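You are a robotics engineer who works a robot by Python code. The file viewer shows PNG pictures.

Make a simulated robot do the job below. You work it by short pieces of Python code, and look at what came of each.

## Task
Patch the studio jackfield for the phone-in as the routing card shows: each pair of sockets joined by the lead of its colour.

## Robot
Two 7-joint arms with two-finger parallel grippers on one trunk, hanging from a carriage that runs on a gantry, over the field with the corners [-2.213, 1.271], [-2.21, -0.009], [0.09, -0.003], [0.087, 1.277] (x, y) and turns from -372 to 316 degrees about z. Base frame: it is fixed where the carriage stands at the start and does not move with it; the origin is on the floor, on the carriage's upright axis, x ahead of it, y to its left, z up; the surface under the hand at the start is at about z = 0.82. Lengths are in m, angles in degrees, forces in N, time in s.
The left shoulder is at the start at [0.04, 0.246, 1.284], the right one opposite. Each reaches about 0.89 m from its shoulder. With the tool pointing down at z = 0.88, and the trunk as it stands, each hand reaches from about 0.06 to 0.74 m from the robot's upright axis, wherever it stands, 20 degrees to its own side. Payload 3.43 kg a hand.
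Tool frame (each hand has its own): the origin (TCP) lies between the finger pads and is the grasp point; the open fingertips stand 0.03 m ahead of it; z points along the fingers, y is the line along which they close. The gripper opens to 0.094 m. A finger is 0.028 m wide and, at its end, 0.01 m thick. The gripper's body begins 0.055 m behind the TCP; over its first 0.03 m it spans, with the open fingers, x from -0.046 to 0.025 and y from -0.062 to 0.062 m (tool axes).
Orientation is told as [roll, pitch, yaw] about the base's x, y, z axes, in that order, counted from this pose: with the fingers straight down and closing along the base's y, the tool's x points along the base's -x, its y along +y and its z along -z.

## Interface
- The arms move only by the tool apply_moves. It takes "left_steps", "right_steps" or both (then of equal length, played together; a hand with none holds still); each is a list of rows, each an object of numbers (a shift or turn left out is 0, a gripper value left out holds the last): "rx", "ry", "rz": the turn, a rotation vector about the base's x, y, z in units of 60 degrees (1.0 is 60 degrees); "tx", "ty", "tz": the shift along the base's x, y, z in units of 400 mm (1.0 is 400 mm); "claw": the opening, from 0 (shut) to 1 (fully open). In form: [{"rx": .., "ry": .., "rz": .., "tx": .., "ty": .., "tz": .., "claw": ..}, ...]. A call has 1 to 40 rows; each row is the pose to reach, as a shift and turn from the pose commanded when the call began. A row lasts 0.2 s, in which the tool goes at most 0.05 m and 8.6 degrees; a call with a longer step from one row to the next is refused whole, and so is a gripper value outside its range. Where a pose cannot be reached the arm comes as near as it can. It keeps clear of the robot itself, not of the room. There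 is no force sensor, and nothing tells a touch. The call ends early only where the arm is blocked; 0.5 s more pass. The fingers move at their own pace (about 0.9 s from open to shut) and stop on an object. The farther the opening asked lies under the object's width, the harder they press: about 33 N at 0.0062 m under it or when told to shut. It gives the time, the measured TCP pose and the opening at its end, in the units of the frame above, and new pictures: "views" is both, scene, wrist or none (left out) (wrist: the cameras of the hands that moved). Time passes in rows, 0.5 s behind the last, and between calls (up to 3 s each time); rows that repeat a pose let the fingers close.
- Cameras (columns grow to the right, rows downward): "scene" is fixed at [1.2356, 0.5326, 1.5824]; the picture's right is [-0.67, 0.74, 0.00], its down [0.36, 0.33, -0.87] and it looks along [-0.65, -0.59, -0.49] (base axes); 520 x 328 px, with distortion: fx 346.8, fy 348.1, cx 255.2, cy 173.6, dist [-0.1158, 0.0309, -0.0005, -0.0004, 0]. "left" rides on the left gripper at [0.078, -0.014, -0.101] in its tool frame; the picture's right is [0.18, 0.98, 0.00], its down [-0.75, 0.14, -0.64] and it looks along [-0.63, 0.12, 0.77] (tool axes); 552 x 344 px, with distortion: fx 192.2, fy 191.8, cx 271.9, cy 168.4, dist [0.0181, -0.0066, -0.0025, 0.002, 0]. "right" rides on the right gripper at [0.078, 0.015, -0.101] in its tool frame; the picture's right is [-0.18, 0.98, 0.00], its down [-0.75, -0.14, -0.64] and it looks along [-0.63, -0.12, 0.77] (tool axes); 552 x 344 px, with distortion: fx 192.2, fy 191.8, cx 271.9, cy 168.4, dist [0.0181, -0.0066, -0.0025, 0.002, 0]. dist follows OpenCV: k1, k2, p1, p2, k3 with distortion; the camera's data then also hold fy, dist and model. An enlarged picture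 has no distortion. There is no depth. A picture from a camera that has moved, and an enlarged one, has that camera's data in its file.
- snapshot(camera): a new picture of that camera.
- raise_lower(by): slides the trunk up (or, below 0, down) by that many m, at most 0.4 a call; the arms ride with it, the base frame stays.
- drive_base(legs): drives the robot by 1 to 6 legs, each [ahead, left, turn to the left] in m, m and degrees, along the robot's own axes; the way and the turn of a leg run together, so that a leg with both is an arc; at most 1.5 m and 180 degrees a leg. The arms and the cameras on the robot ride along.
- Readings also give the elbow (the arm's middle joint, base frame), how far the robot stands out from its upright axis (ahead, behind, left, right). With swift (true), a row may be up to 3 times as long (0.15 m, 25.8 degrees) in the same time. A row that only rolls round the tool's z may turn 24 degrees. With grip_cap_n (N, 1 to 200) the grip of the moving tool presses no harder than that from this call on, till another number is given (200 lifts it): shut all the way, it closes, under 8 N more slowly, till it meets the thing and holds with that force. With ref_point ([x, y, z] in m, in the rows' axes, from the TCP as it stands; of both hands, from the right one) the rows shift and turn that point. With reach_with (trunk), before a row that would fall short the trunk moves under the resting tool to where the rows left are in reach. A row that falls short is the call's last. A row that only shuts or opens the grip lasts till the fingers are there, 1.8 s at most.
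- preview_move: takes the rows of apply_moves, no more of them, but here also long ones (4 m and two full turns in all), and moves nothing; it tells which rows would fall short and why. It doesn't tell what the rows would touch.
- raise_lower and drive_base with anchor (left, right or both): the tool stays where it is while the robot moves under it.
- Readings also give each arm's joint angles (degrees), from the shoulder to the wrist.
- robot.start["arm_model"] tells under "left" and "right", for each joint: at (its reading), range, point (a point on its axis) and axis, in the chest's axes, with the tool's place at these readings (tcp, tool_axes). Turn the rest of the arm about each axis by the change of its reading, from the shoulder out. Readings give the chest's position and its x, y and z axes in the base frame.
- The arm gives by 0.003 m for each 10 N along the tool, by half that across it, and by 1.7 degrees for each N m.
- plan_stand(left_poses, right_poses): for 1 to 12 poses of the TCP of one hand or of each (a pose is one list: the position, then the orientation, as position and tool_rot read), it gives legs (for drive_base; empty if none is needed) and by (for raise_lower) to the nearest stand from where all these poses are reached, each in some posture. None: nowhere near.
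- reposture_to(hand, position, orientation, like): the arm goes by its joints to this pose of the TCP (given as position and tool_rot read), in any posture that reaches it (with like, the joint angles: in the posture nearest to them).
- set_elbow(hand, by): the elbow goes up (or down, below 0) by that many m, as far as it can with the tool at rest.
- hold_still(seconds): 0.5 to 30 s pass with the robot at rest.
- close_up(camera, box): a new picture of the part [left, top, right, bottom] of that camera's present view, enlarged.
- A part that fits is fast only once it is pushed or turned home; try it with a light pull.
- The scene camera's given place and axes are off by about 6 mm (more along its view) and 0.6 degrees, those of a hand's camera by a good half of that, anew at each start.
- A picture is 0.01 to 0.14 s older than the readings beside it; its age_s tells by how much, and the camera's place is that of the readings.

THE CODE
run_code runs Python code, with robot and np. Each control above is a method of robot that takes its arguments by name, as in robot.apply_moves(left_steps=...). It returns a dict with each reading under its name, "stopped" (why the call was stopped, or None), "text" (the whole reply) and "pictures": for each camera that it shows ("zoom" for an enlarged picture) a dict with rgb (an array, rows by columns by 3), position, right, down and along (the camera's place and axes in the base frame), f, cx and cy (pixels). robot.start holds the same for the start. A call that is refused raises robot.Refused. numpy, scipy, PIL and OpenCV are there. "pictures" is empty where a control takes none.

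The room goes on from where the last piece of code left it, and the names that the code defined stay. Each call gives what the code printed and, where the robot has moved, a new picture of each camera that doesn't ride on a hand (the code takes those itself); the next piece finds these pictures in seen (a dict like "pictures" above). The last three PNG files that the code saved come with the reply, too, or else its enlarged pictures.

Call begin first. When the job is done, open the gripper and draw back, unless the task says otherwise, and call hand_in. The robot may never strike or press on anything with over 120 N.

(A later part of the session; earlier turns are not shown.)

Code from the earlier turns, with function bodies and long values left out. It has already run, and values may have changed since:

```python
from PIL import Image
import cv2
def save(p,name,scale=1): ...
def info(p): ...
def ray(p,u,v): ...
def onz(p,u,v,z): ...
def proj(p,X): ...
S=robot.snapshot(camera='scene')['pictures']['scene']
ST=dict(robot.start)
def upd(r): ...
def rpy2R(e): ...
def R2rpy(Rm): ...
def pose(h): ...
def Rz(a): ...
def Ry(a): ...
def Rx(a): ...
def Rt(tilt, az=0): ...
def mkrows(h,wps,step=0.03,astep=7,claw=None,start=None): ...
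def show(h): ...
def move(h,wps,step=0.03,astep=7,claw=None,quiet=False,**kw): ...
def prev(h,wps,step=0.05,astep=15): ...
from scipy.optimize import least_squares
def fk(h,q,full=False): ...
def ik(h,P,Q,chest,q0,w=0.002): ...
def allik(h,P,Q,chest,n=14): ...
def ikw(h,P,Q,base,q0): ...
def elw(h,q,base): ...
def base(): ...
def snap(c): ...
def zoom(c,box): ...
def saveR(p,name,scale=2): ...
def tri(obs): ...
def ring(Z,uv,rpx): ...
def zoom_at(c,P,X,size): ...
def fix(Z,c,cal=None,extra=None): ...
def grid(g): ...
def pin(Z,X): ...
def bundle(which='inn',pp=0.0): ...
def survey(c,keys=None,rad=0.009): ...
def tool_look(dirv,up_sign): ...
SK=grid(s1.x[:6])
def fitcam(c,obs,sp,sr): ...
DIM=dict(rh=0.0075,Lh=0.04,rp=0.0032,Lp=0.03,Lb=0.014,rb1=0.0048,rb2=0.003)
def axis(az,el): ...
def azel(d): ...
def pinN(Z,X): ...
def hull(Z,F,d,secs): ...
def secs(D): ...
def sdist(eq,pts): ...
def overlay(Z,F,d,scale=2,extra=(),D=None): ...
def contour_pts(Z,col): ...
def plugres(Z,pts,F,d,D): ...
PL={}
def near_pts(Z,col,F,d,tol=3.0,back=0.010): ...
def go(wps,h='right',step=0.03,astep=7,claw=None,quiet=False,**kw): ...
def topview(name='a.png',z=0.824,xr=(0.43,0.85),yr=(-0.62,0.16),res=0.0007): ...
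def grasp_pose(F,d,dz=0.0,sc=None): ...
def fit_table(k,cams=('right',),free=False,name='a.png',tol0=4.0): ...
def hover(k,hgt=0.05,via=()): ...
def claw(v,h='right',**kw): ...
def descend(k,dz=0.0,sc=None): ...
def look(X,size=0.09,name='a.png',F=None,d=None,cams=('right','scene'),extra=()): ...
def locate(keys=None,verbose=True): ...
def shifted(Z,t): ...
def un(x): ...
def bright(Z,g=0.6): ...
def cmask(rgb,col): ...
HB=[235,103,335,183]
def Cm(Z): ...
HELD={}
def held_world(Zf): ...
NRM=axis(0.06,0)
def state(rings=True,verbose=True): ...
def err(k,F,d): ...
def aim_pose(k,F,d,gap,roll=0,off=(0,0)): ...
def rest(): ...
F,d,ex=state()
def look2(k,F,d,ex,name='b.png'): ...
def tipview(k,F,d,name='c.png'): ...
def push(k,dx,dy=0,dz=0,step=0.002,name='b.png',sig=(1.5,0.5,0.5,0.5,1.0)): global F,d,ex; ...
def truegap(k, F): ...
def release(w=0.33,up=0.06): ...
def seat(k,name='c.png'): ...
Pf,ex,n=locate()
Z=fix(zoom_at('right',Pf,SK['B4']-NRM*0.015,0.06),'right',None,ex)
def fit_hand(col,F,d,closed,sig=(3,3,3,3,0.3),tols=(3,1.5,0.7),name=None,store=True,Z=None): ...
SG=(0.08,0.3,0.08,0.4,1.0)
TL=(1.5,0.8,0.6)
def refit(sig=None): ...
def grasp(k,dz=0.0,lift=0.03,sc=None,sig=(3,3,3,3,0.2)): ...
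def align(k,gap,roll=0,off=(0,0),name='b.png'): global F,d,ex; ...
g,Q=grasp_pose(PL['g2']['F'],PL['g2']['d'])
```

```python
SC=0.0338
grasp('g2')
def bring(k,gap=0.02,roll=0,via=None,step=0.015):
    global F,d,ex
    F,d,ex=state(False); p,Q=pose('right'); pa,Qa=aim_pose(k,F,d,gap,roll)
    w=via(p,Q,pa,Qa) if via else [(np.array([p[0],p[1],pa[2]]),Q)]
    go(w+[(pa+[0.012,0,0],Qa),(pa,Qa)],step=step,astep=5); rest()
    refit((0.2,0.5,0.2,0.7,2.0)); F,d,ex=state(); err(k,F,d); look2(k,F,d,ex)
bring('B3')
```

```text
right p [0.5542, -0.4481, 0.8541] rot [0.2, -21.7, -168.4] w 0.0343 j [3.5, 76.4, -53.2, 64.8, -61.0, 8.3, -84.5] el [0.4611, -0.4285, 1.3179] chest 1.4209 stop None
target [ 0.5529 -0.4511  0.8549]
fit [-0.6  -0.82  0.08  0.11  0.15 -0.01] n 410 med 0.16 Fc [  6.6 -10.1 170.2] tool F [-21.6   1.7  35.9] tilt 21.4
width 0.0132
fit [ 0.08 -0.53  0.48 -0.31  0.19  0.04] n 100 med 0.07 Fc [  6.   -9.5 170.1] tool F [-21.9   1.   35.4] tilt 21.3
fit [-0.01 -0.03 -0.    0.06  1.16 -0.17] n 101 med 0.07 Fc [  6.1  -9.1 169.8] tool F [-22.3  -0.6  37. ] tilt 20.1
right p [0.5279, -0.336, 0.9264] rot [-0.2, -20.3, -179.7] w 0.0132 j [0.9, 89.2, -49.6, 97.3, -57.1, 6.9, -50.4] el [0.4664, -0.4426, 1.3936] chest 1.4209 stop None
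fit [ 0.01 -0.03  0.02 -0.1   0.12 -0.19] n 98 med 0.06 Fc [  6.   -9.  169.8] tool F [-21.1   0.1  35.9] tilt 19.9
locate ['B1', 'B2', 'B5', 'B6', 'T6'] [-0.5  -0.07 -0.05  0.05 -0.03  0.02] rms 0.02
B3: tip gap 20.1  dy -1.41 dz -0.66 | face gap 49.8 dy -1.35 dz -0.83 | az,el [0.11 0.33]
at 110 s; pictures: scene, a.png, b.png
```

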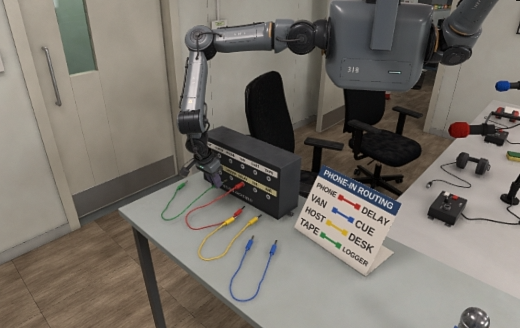

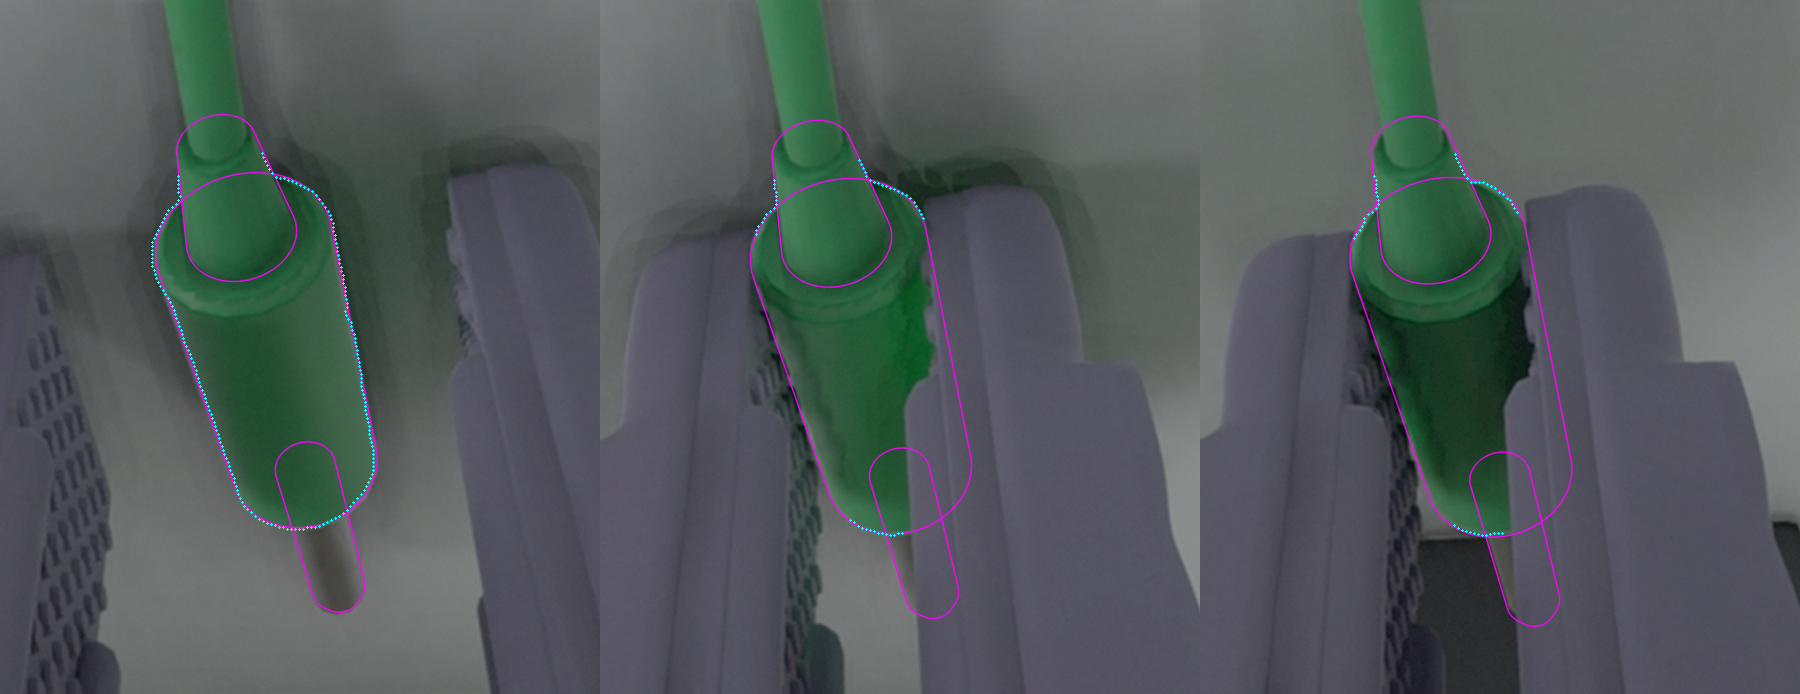

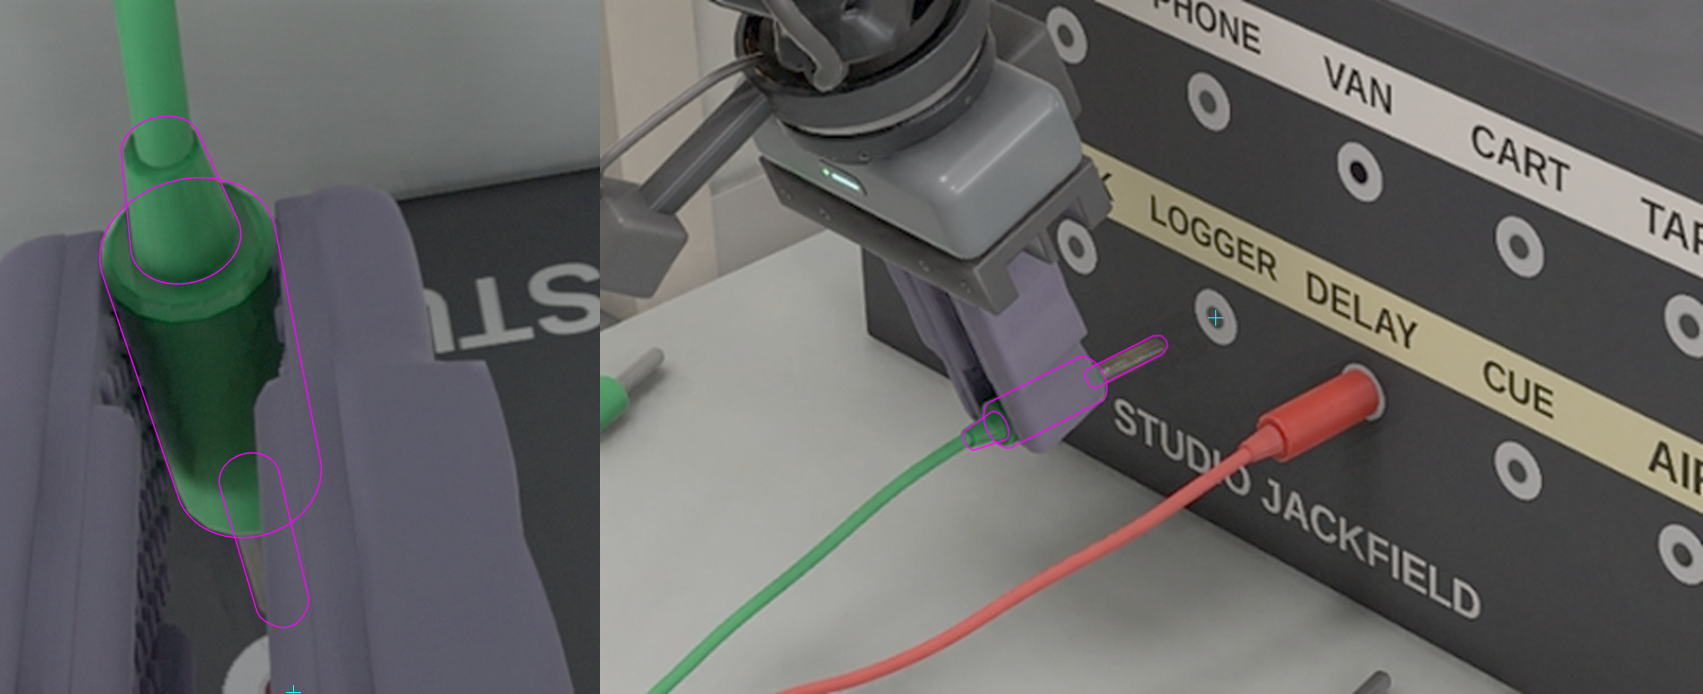

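```python
align('B3',0.005); tipview('B3',F,d)
```

```text
fit [-0.06 -0.04 -0.07 -0.06 -0.68  0.13] n 90 med 0.06 Fc [  5.9  -9.3 170. ] tool F [-23.4  -0.4  37. ] tilt 20.7
locate ['B1', 'T1', 'B2', 'B5', 'B6', 'T6'] [ 1.59  0.    0.12 -0.1   0.    0.02] rms 0.026
B3: tip gap 5.5  dy -0.07 dz -1.09 | face gap 35.2 dy -0.06 dz -0.73 | az,el [ 0.03 -0.69]
at 111 s; pictures: scene, b.png, c.png
```

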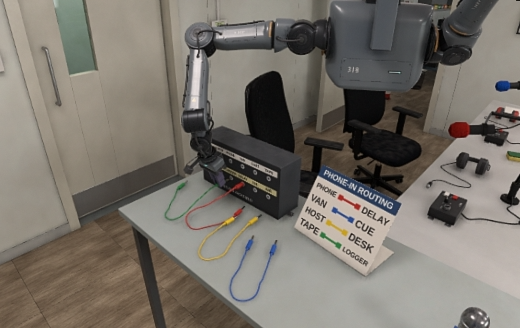

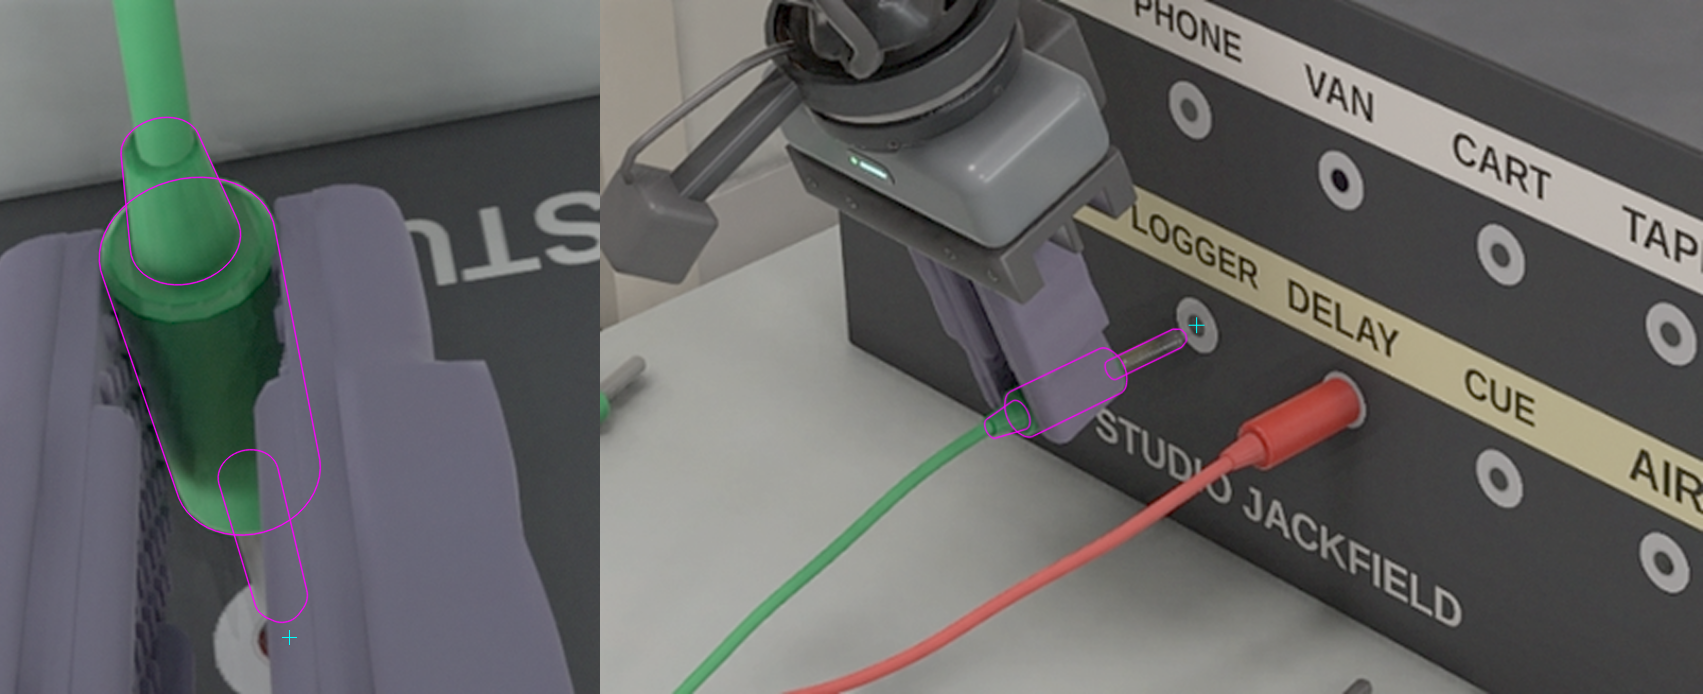

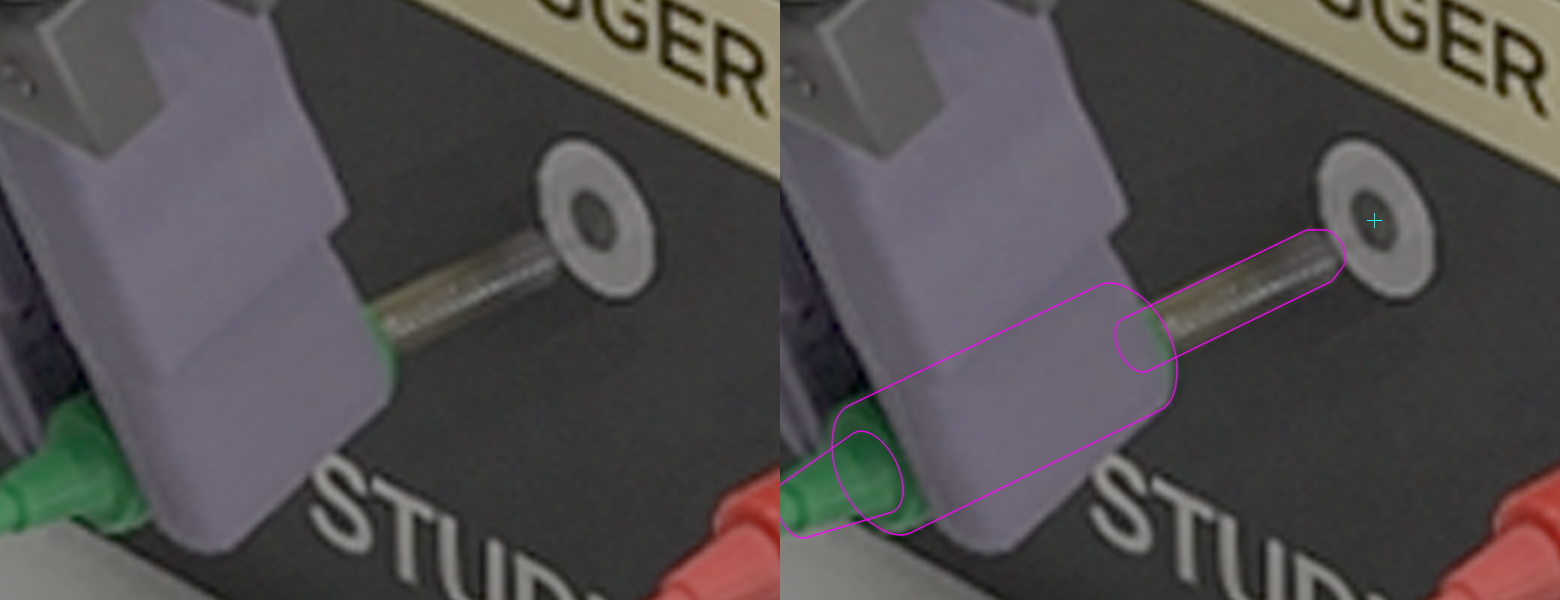

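```python
SP=(0.5,0.3,0.08,0.4,1.0)
def push(k,dx,dy=0,dz=0,step=0.002,name='b.png',sig=SP):
    global F,d,ex
    p,Q=pose('right'); lat=np.array([0,dy,dz])/1000; w=[]
    if dy or dz: w=[(p+lat+NRM*0.001,Q),(p+lat+NRM*0.002,Q)]
    go(w+[(p+NRM*dx/1000+lat,Q)],step=step,quiet=True); rest()
    refit(sig); F,d,ex=state(verbose=False); e=err(k,F,d); look2(k,F,d,ex,name); return e
def insert(k,dy,dz):
    g0=(F-SK[k])[0]*1000; cmd=g0
    def st(dx,*a):
        nonlocal cmd
        push(k,dx,*a); cmd-=dx; g=truegap(k,F); print('   commanded gap %.1f  real %.2f  lag %.1f'%(cmd,g,g-cmd),ST['right_tool_rot']); return g
    g=st(g0-23,dy,dz)
    if g-cmd>3.5: print('NOT ENTERING'); push(k,-(g0-23)); return False
    g=st(12)
    if g-cmd>8: print('STUCK'); return False
    g=st(17)
    g1=st(5)
    if g1>1.0: g1=st(3)
    if g1>1.0: print('NOT HOME'); return False
    g2=st(cmd-3); st(3)
    return g2<1.2
ok=insert('B3',0.05,0.8); print(ok)
```

```text
fit [-0.06 -0.06 -0.   -0.39 -0.65  0.12] n 91 med 0.06 Fc [  5.6  -9.6 170.1] tool F [-21.1   0.3  36.2] tilt 21.3
B3: tip gap -6.6  dy 1.03 dz -0.27 | face gap 23.0 dy 0.92 dz 0.43 | az,el [-0.21 -1.36]
   commanded gap 23.0  real 22.39  lag -0.6 [0.3, -20.0, -179.7]
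fit [-0.49 -0.   -0.01  0.25  1.08 -0.17] n 99 med 0.11 Fc [  5.7  -9.4 169.4] tool F [-21.7   0.   35.3] tilt 20.2
B3: tip gap -16.6  dy 0.62 dz 0.66 | face gap 13.1 dy 0.44 dz 1.02 | az,el [-0.33 -0.7 ]
   commanded gap 11.0  real 11.54  lag 0.5 [0.4, -19.5, 179.8]
fit [-0.08  0.03  0.    0.16  0.36 -0.18] n 95 med 0.07 Fc [  5.8  -9.3 169.3] tool F [-21.9  -0.8  35.7] tilt 19.9
B3: tip gap -17.8  dy 0.44 dz 0.70 | face gap 11.9 dy 0.37 dz 1.82 | az,el [-0.13 -2.15]
   commanded gap -6.0  real 9.36  lag 15.4 [0.4, -17.8, 180.0]
fit [ 0.06 -0.    0.    0.09 -0.14 -0.14] n 93 med 0.06 Fc [  5.8  -9.4 169.3] tool F [-19.    2.4  36.1] tilt 20.1
B3: tip gap -18.1  dy 0.34 dz 0.37 | face gap 11.6 dy 0.28 dz 1.93 | az,el [-0.1  -3.01]
   commanded gap -11.0  real 9.00  lag 20.0 [0.3, -17.0, 180.1]
fit [ 0.01  0.02  0.   -0.05 -0.03 -0.09] n 100 med 0.07 Fc [  5.8  -9.4 169.3] tool F [-17.7   2.3  37.8] tilt 20.1
B3: tip gap -18.2  dy 0.35 dz 0.13 | face gap 11.4 dy 0.27 dz 1.86 | az,el [-0.16 -3.35]
   commanded gap -14.0  real 8.90  lag 22.9 [0.2, -16.7, 179.9]
NOT HOME
False
at 121 s; pictures: scene, b.png
```

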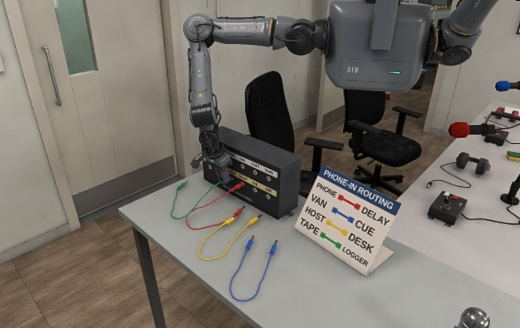

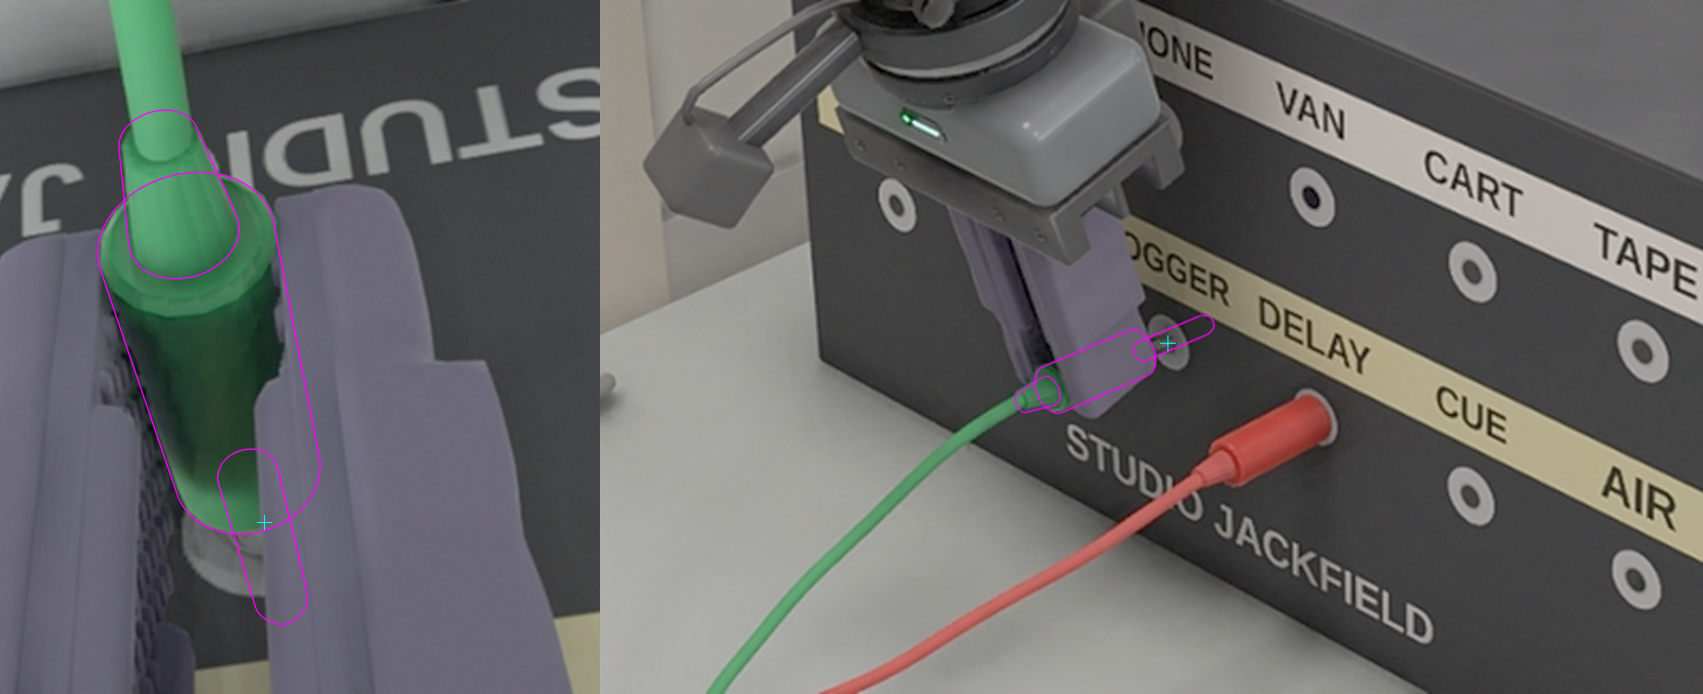

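```python
push('B3',-21); print(truegap('B3',F),ST['right_position'],ST['right_tool_rot'],ST['right_joint angles']); tipview('B3',F,d)
```

```text
fit [-0.19  0.03  0.   -0.12  0.8  -0.23] n 97 med 0.11 Fc [  5.8  -9.2 169. ] tool F [-20.6  -0.2  35.4] tilt 19.1
B3: tip gap -18.3  dy 0.41 dz 1.34 | face gap 11.4 dy 0.26 dz 1.29 | az,el [-0.29  0.09]
9.46966520323711 [0.4885, -0.3344, 0.9292] [0.4, -19.2, 179.9] [-2.6, 94.0, -53.6, 106.2, -48.2, 3.9, -44.9]
at 124 s; pictures: scene, b.png, c.png
```

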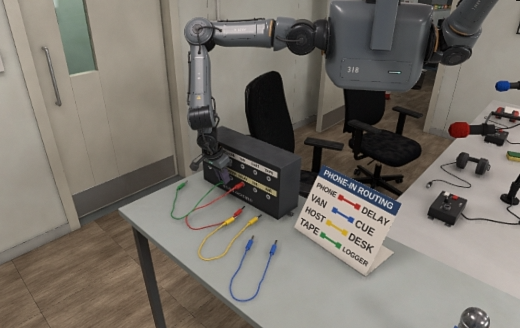

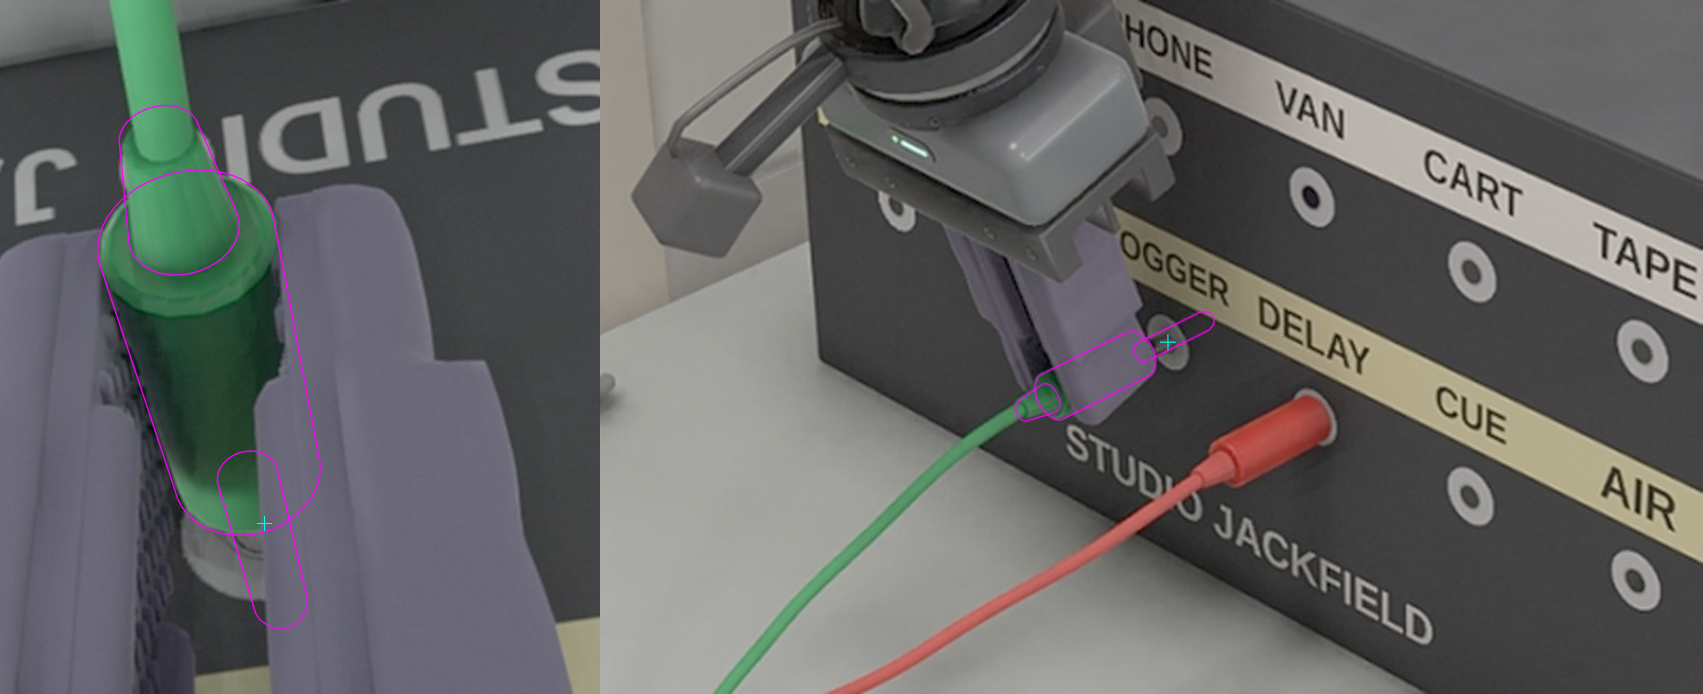

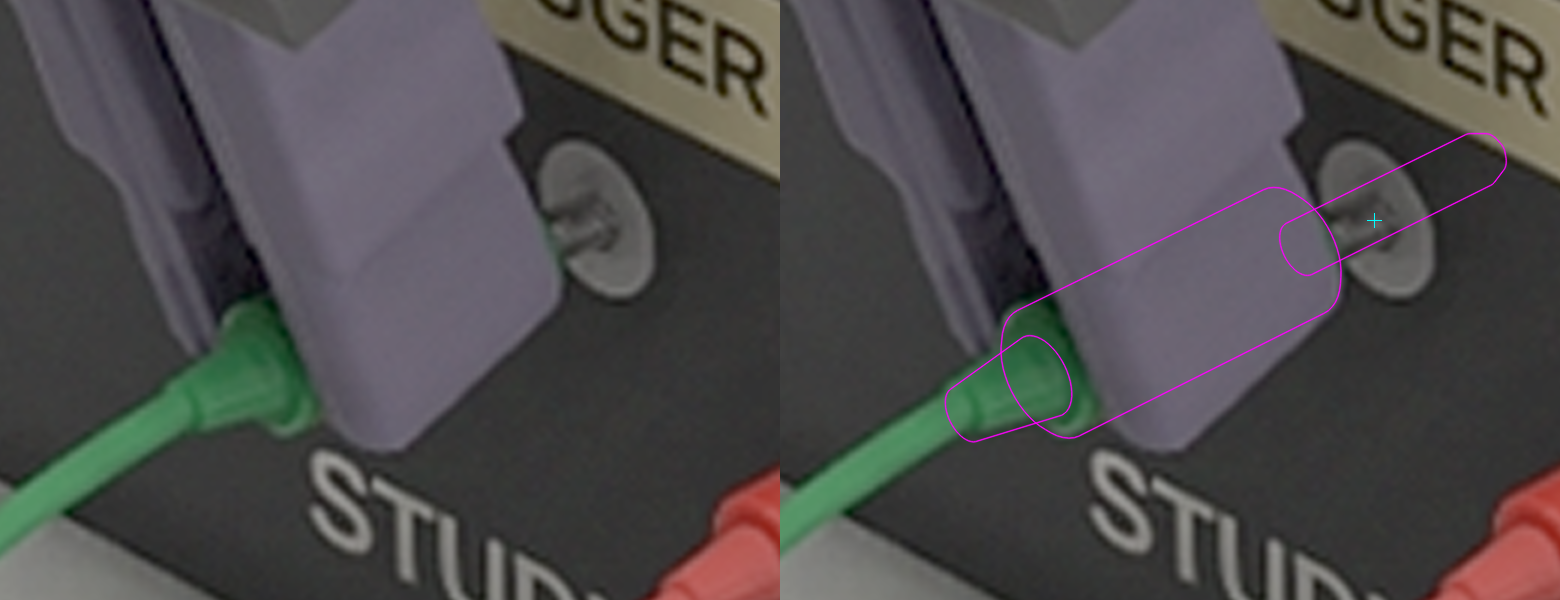

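```python
def push2(k,stages,name='b.png',step=0.002):
    # stages: cumulative (advance mm, dy mm, dz mm, nose-up degrees), turning about the socket's mouth
    global F,d,ex
    p,Q=pose('right'); w=[]
    for dx,dy,dz,a in stages:
        Rr=Ry(a); w.append((SK[k]+Rr@(p-SK[k])+NRM*dx/1000+np.array([0,dy,dz])/1000,Rr@Q))
    go(w,step=step,astep=1,quiet=True); rest()
    refit(SP); F,d,ex=state(verbose=False); e=err(k,F,d); look2(k,F,d,ex,name); g=truegap(k,F); print('   real gap %.2f'%g,ST['right_position'],ST['right_tool_rot']); return g
g=push2('B3',[(-2,-0.2,-0.3,1.2),(11,-0.2,-1.0,2.8)])
```

```text
fit [ 0.08  0.09  0.    0.2  -0.32 -0.01] n 92 med 0.04 Fc [  6.   -9.3 169.1] tool F [-23.5   1.6  35.3] tilt 19.5
B3: tip gap -26.4  dy 0.07 dz 1.30 | face gap 3.3 dy 0.18 dz 0.16 | az,el [0.21 2.2 ]
   real gap 3.00 [0.4829, -0.3339, 0.9261] [0.2, -21.7, -179.7]
at 126 s; pictures: scene, b.png
```

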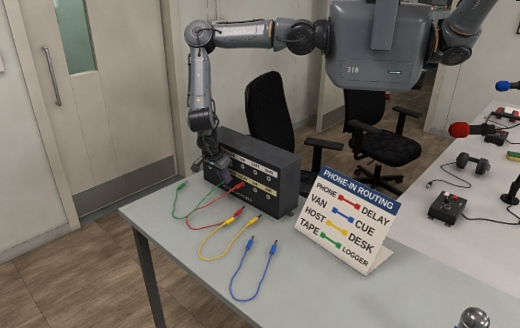

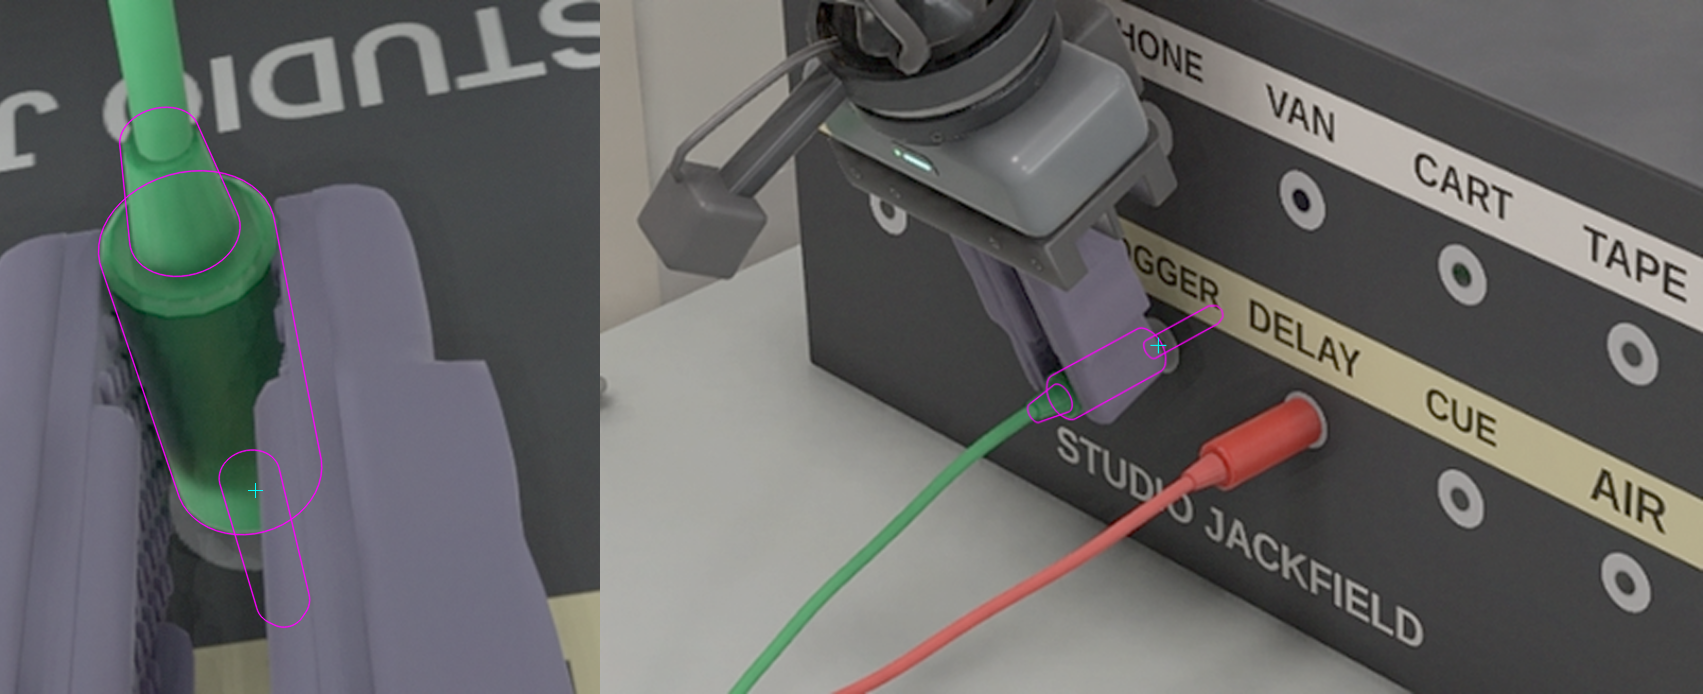

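```python
g=push2('B3',[(7,0,0,0)])
g=push2('B3',[(3,0,0,0)])
```

```text
fit [ 0.17 -0.08 -0.   -0.32 -1.23  0.06] n 96 med 0.07 Fc [  5.8  -9.6 169.6] tool F [-20.2   0.2  35.8] tilt 20.8
B3: tip gap -30.6  dy 0.43 dz 0.06 | face gap -0.9 dy 0.32 dz -0.14 | az,el [-0.21  0.38]
   real gap -0.68 [0.4769, -0.3344, 0.9269] [0.3, -21.2, -179.8]
fit [-0.16  0.05 -0.    0.05  0.24  0.07] n 92 med 0.05 Fc [  5.8  -9.6 169.4] tool F [-21.2  -0.   35.5] tilt 20.5
B3: tip gap -30.5  dy 0.32 dz 0.23 | face gap -0.8 dy 0.27 dz 0.05 | az,el [-0.11  0.35]
   real gap -0.84 [0.4768, -0.3343, 0.9271] [0.3, -20.9, -179.7]
at 129 s; pictures: scene, b.png
```

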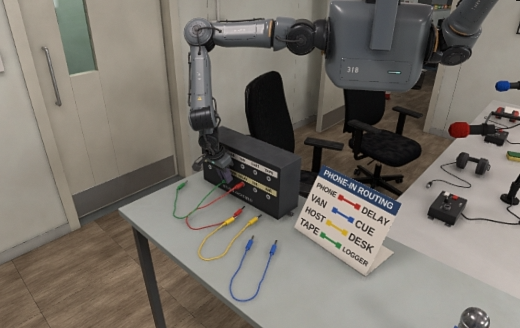

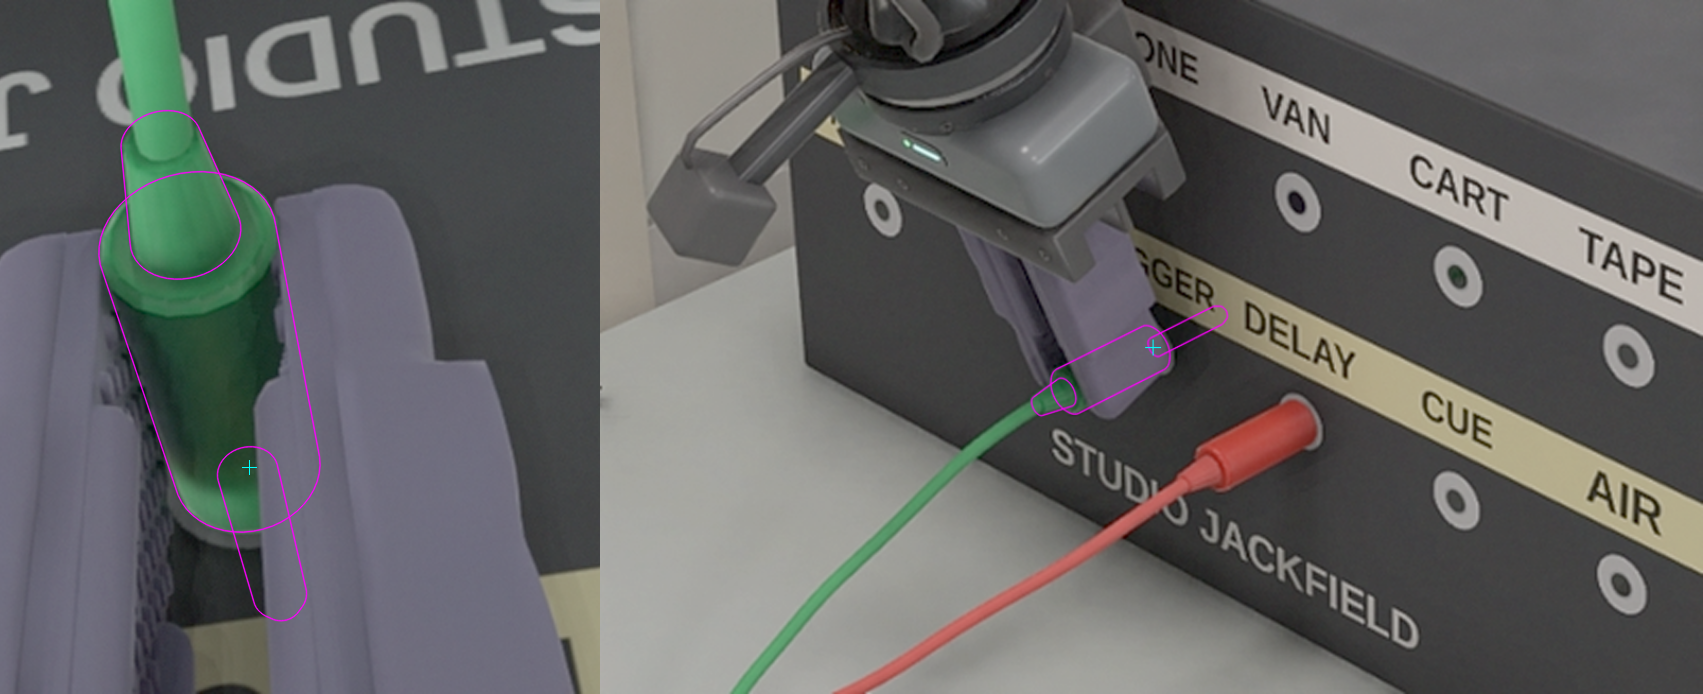

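```python
g=push2('B3',[(-13,0,0.7,-1.6),(-16,0,0.7,-1.6)])
g=push2('B3',[(3,0,0,0)])
def inspect(k):
    go([([0.51,SK[k][1]-0.02,max(1.09,SK[k][2]+0.15)],Rt(5,0))],quiet=True); rest()
    Pf,ex,n=locate(); Z=fix(zoom_at('right',Pf,SK[k]-NRM*0.015,0.06),'right',None,ex); Image.fromarray(overlay(bright(Z),SK[k],NRM,2)).save('b.png')
    topview('a.png'); saveR(zoom('scene',[135,140,290,270]),'c.png',2)
release(); inspect('B3')
```

```text
fit [-0.03 -0.    0.    0.01  0.13  0.05] n 95 med 0.04 Fc [  5.8  -9.6 169.3] tool F [-20.3  -1.1  35.1] tilt 20.5
B3: tip gap -30.4  dy 0.30 dz 0.53 | face gap -0.7 dy 0.26 dz -0.09 | az,el [-0.08  1.19]
   real gap -0.53 [0.4771, -0.3344, 0.9265] [0.2, -21.6, -179.7]
fit [ 0.12 -0.04  0.   -0.11 -0.24  0.06] n 94 med 0.05 Fc [  5.7  -9.6 169.5] tool F [-20.4   0.1  36. ] tilt 20.5
B3: tip gap -30.5  dy 0.42 dz 0.21 | face gap -0.8 dy 0.30 dz -0.07 | az,el [-0.24  0.56]
   real gap -0.68 [0.477, -0.3344, 0.9269] [0.1, -21.1, -179.8]
locate ['B1', 'T1', 'B2', 'T3', 'T4', 'B5', 'T5', 'B6', 'T6'] [ 0.37 -0.12 -0.47 -0.08  0.01 -0.03] rms 0.041
at 137 s; pictures: scene, b.png, a.png, c.png
```

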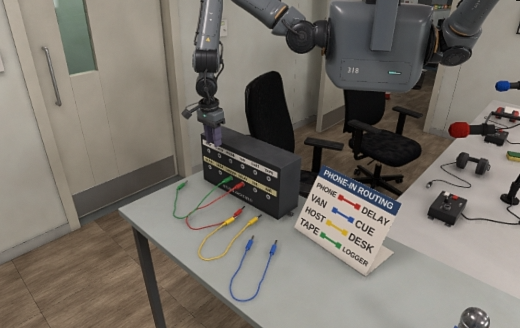

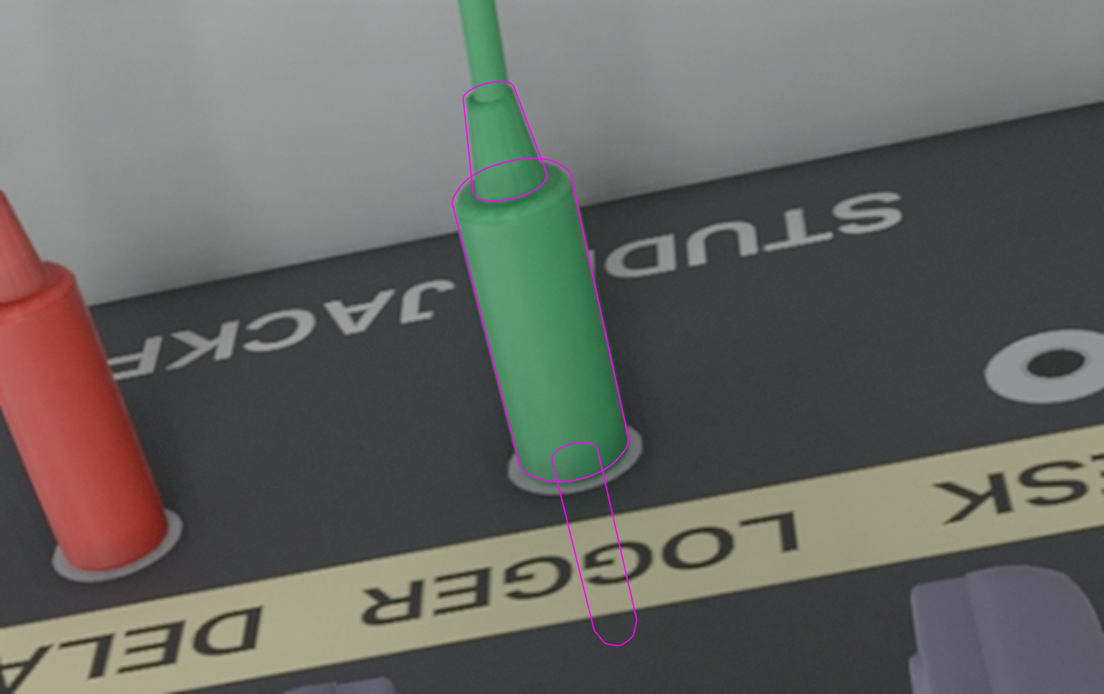

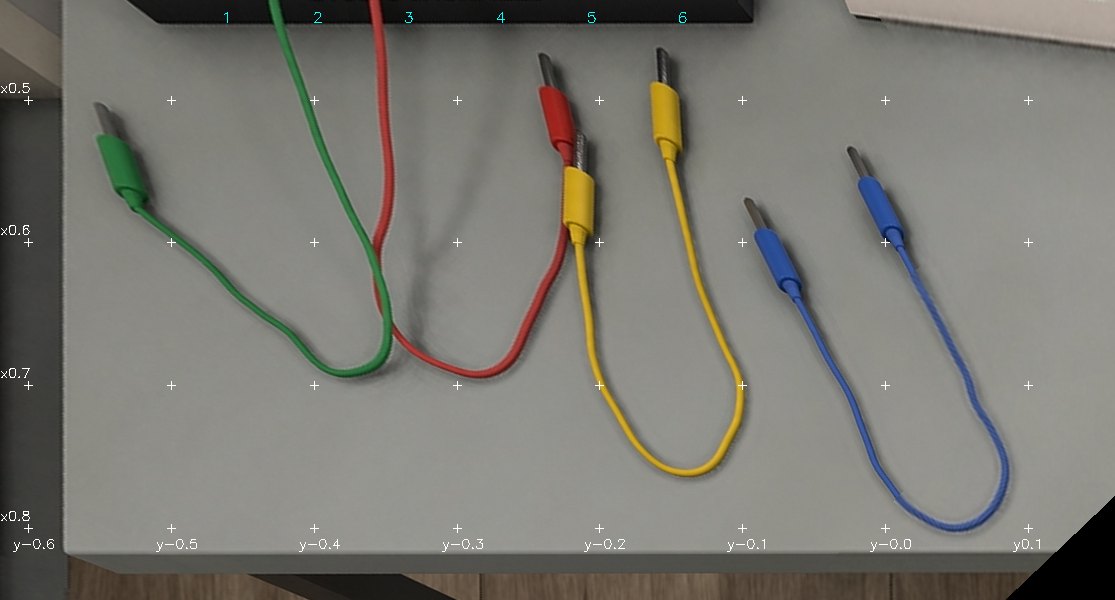

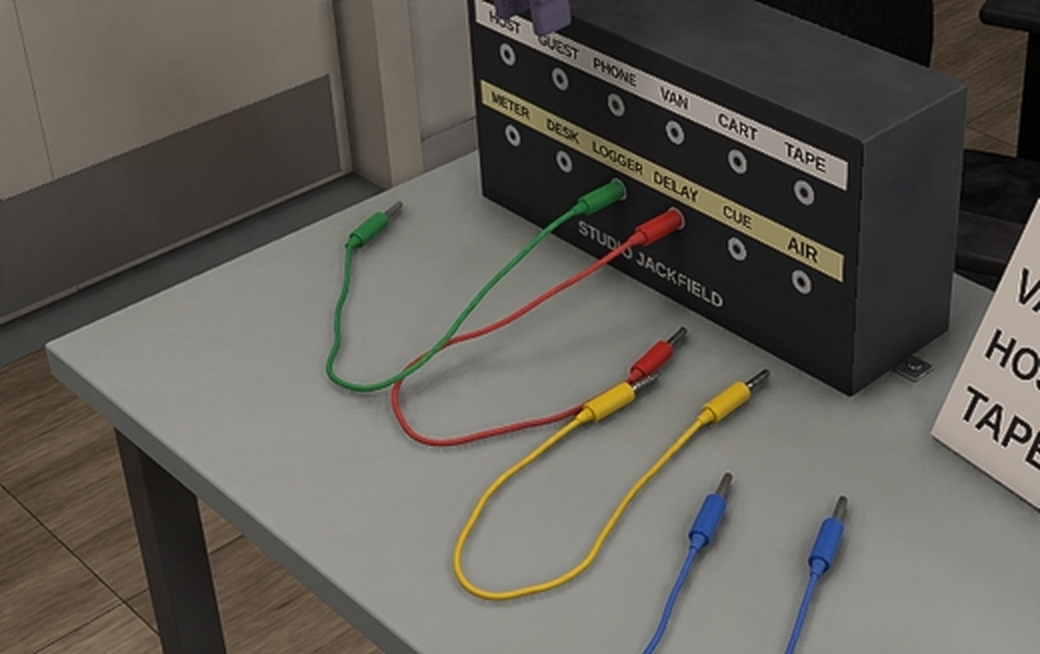

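```python
def guess(k,uvF,uvR,P):
    F_=onz(P,*uvF,0.8287); R_=onz(P,*uvR,0.8287); PL[k].update(F=F_,d=(F_-R_)/np.linalg.norm(F_-R_)); print(k,F_,np.round(azel(PL[k]['d']),1),np.linalg.norm(F_-R_).round(4))
PL['g1'].update(F=np.array([0.534,-0.535,0.8287]),d=axis(24,0))
fit_table('g1',('scene',),tol0=6)
g,Q=grasp_pose(PL['g1']['F'],PL['g1']['d'])
hover('g1',0.035,[([0.57,-0.5,1.0],Q)]); fit_table('g1',('right','scene'))
```

```text
g1 F [ 0.5352 -0.5338  0.8287] az,el [19.7 -0. ] moved mm [ 1.2  1.2 -0. ] med 0.44 [52]
right p [0.5647, -0.521, 0.8912] rot [0.2, -21.9, -160.3] w 0.0343 j [-9.5, 79.1, -37.9, 58.4, -64.7, 9.0, -101.9] el [0.4521, -0.4412, 1.3336] chest 1.4191 stop None
g1 F [ 0.5347 -0.5336  0.8287] az,el [19.2 -0. ] moved mm [-0.5  0.2  0. ] med 0.55 [169, 50]
at 140 s; pictures: scene, a.png
```

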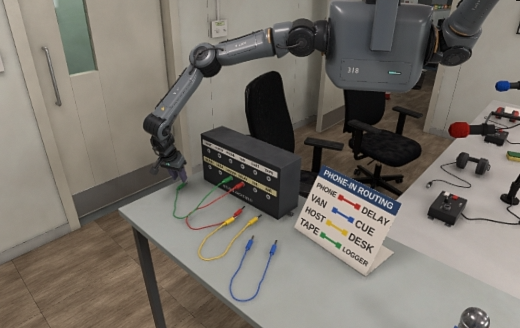

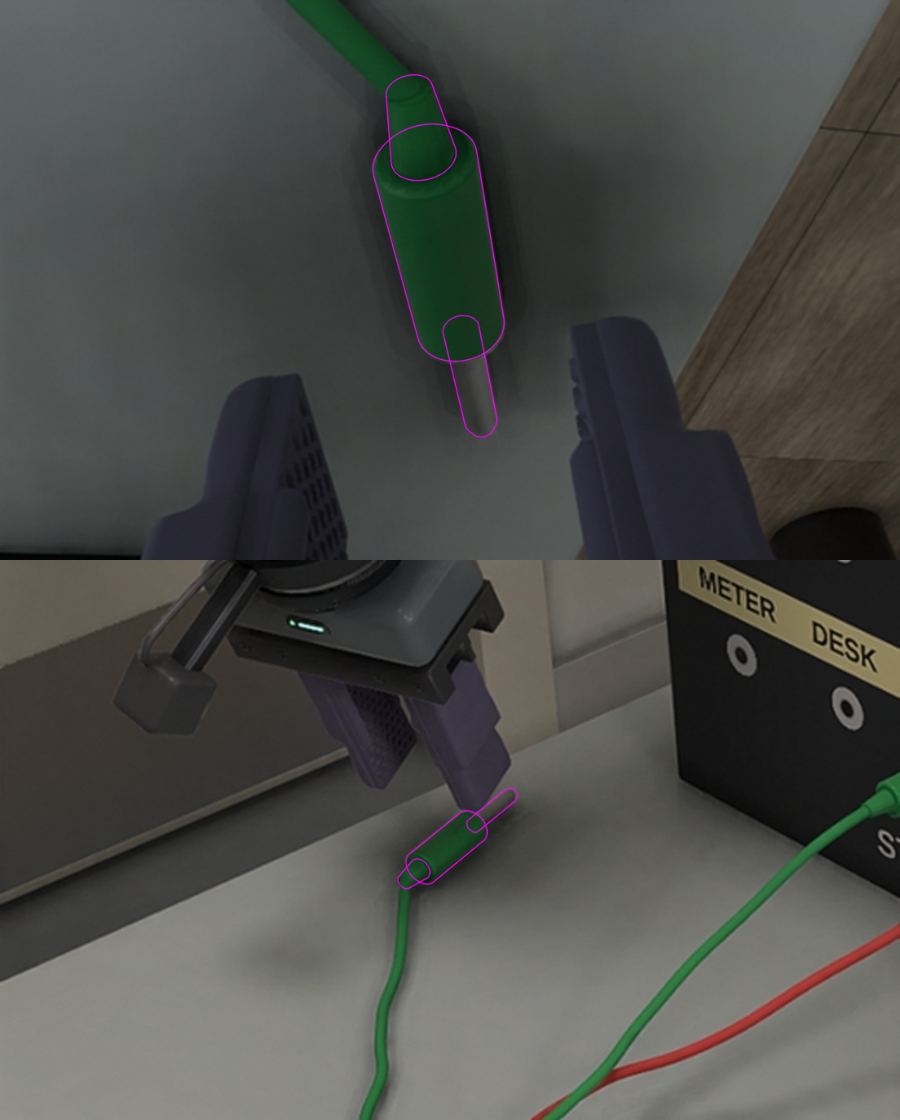

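```python
grasp('g1',lift=0.015)
def put(k,Fxy,az,hgt=0.015,via=()):
    Fn=np.array([Fxy[0],Fxy[1],0.8287]); dn=axis(az,0); g,Q=grasp_pose(Fn,dn,0.0005)
    go(list(via)+[(g+[0,0,hgt],Q)],step=0.015,astep=5,quiet=True); go([(g,Q)],step=0.005); claw(0.30); PL[k].update(F=Fn,d=dn)
    go([(g+[0.005,0,0.05],Q)],step=0.015,quiet=True)
put('g1',(0.515,-0.383),5)
go([([0.56,-0.38,1.12],Rt(10,0))]); topview('b.png')
```

```text
right p [0.5635, -0.5212, 0.8575] rot [0.3, -21.8, -160.9] w 0.0343 j [-2.2, 72.0, -40.9, 48.1, -66.2, 5.4, -107.8] el [0.4509, -0.4256, 1.292] chest 1.419 stop None
target [ 0.565  -0.5231  0.8549]
fit [ 1.41  1.06 -0.08  0.21 -0.06 -0.01] n 416 med 0.14 Fc [  7.5 -13.6 169.5] tool F [-19.4   3.3  38.9] tilt 21.9
width 0.0131
fit [-0.01 -1.85 -0.02 -0.52 -0.32  0.1 ] n 123 med 0.06 Fc [  5.4 -13.4 169.8] tool F [-19.4   1.2  39.1] tilt 22.1
fit [-0.    0.03  0.    0.13  0.29 -0.01] n 123 med 0.05 Fc [  5.5 -13.3 169.7] tool F [-17.9   0.8  38. ] tilt 22.0
right p [0.5474, -0.3819, 0.8576] rot [-0.3, -22.1, -175.1] w 0.0131 j [-6.7, 73.0, -33.6, 72.7, -68.0, 0.9, -73.9] el [0.4479, -0.433, 1.3005] chest 1.4191 stop None
right p [0.5621, -0.3782, 1.1205] rot [0.3, -9.9, 179.9] w 0.0282 j [0.0, 129.9, -55.9, 118.0, -33.5, 23.0, -41.2] el [0.4295, -0.393, 1.6203] chest 1.4214 stop None
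at 153 s; pictures: scene, a.png, b.png
```

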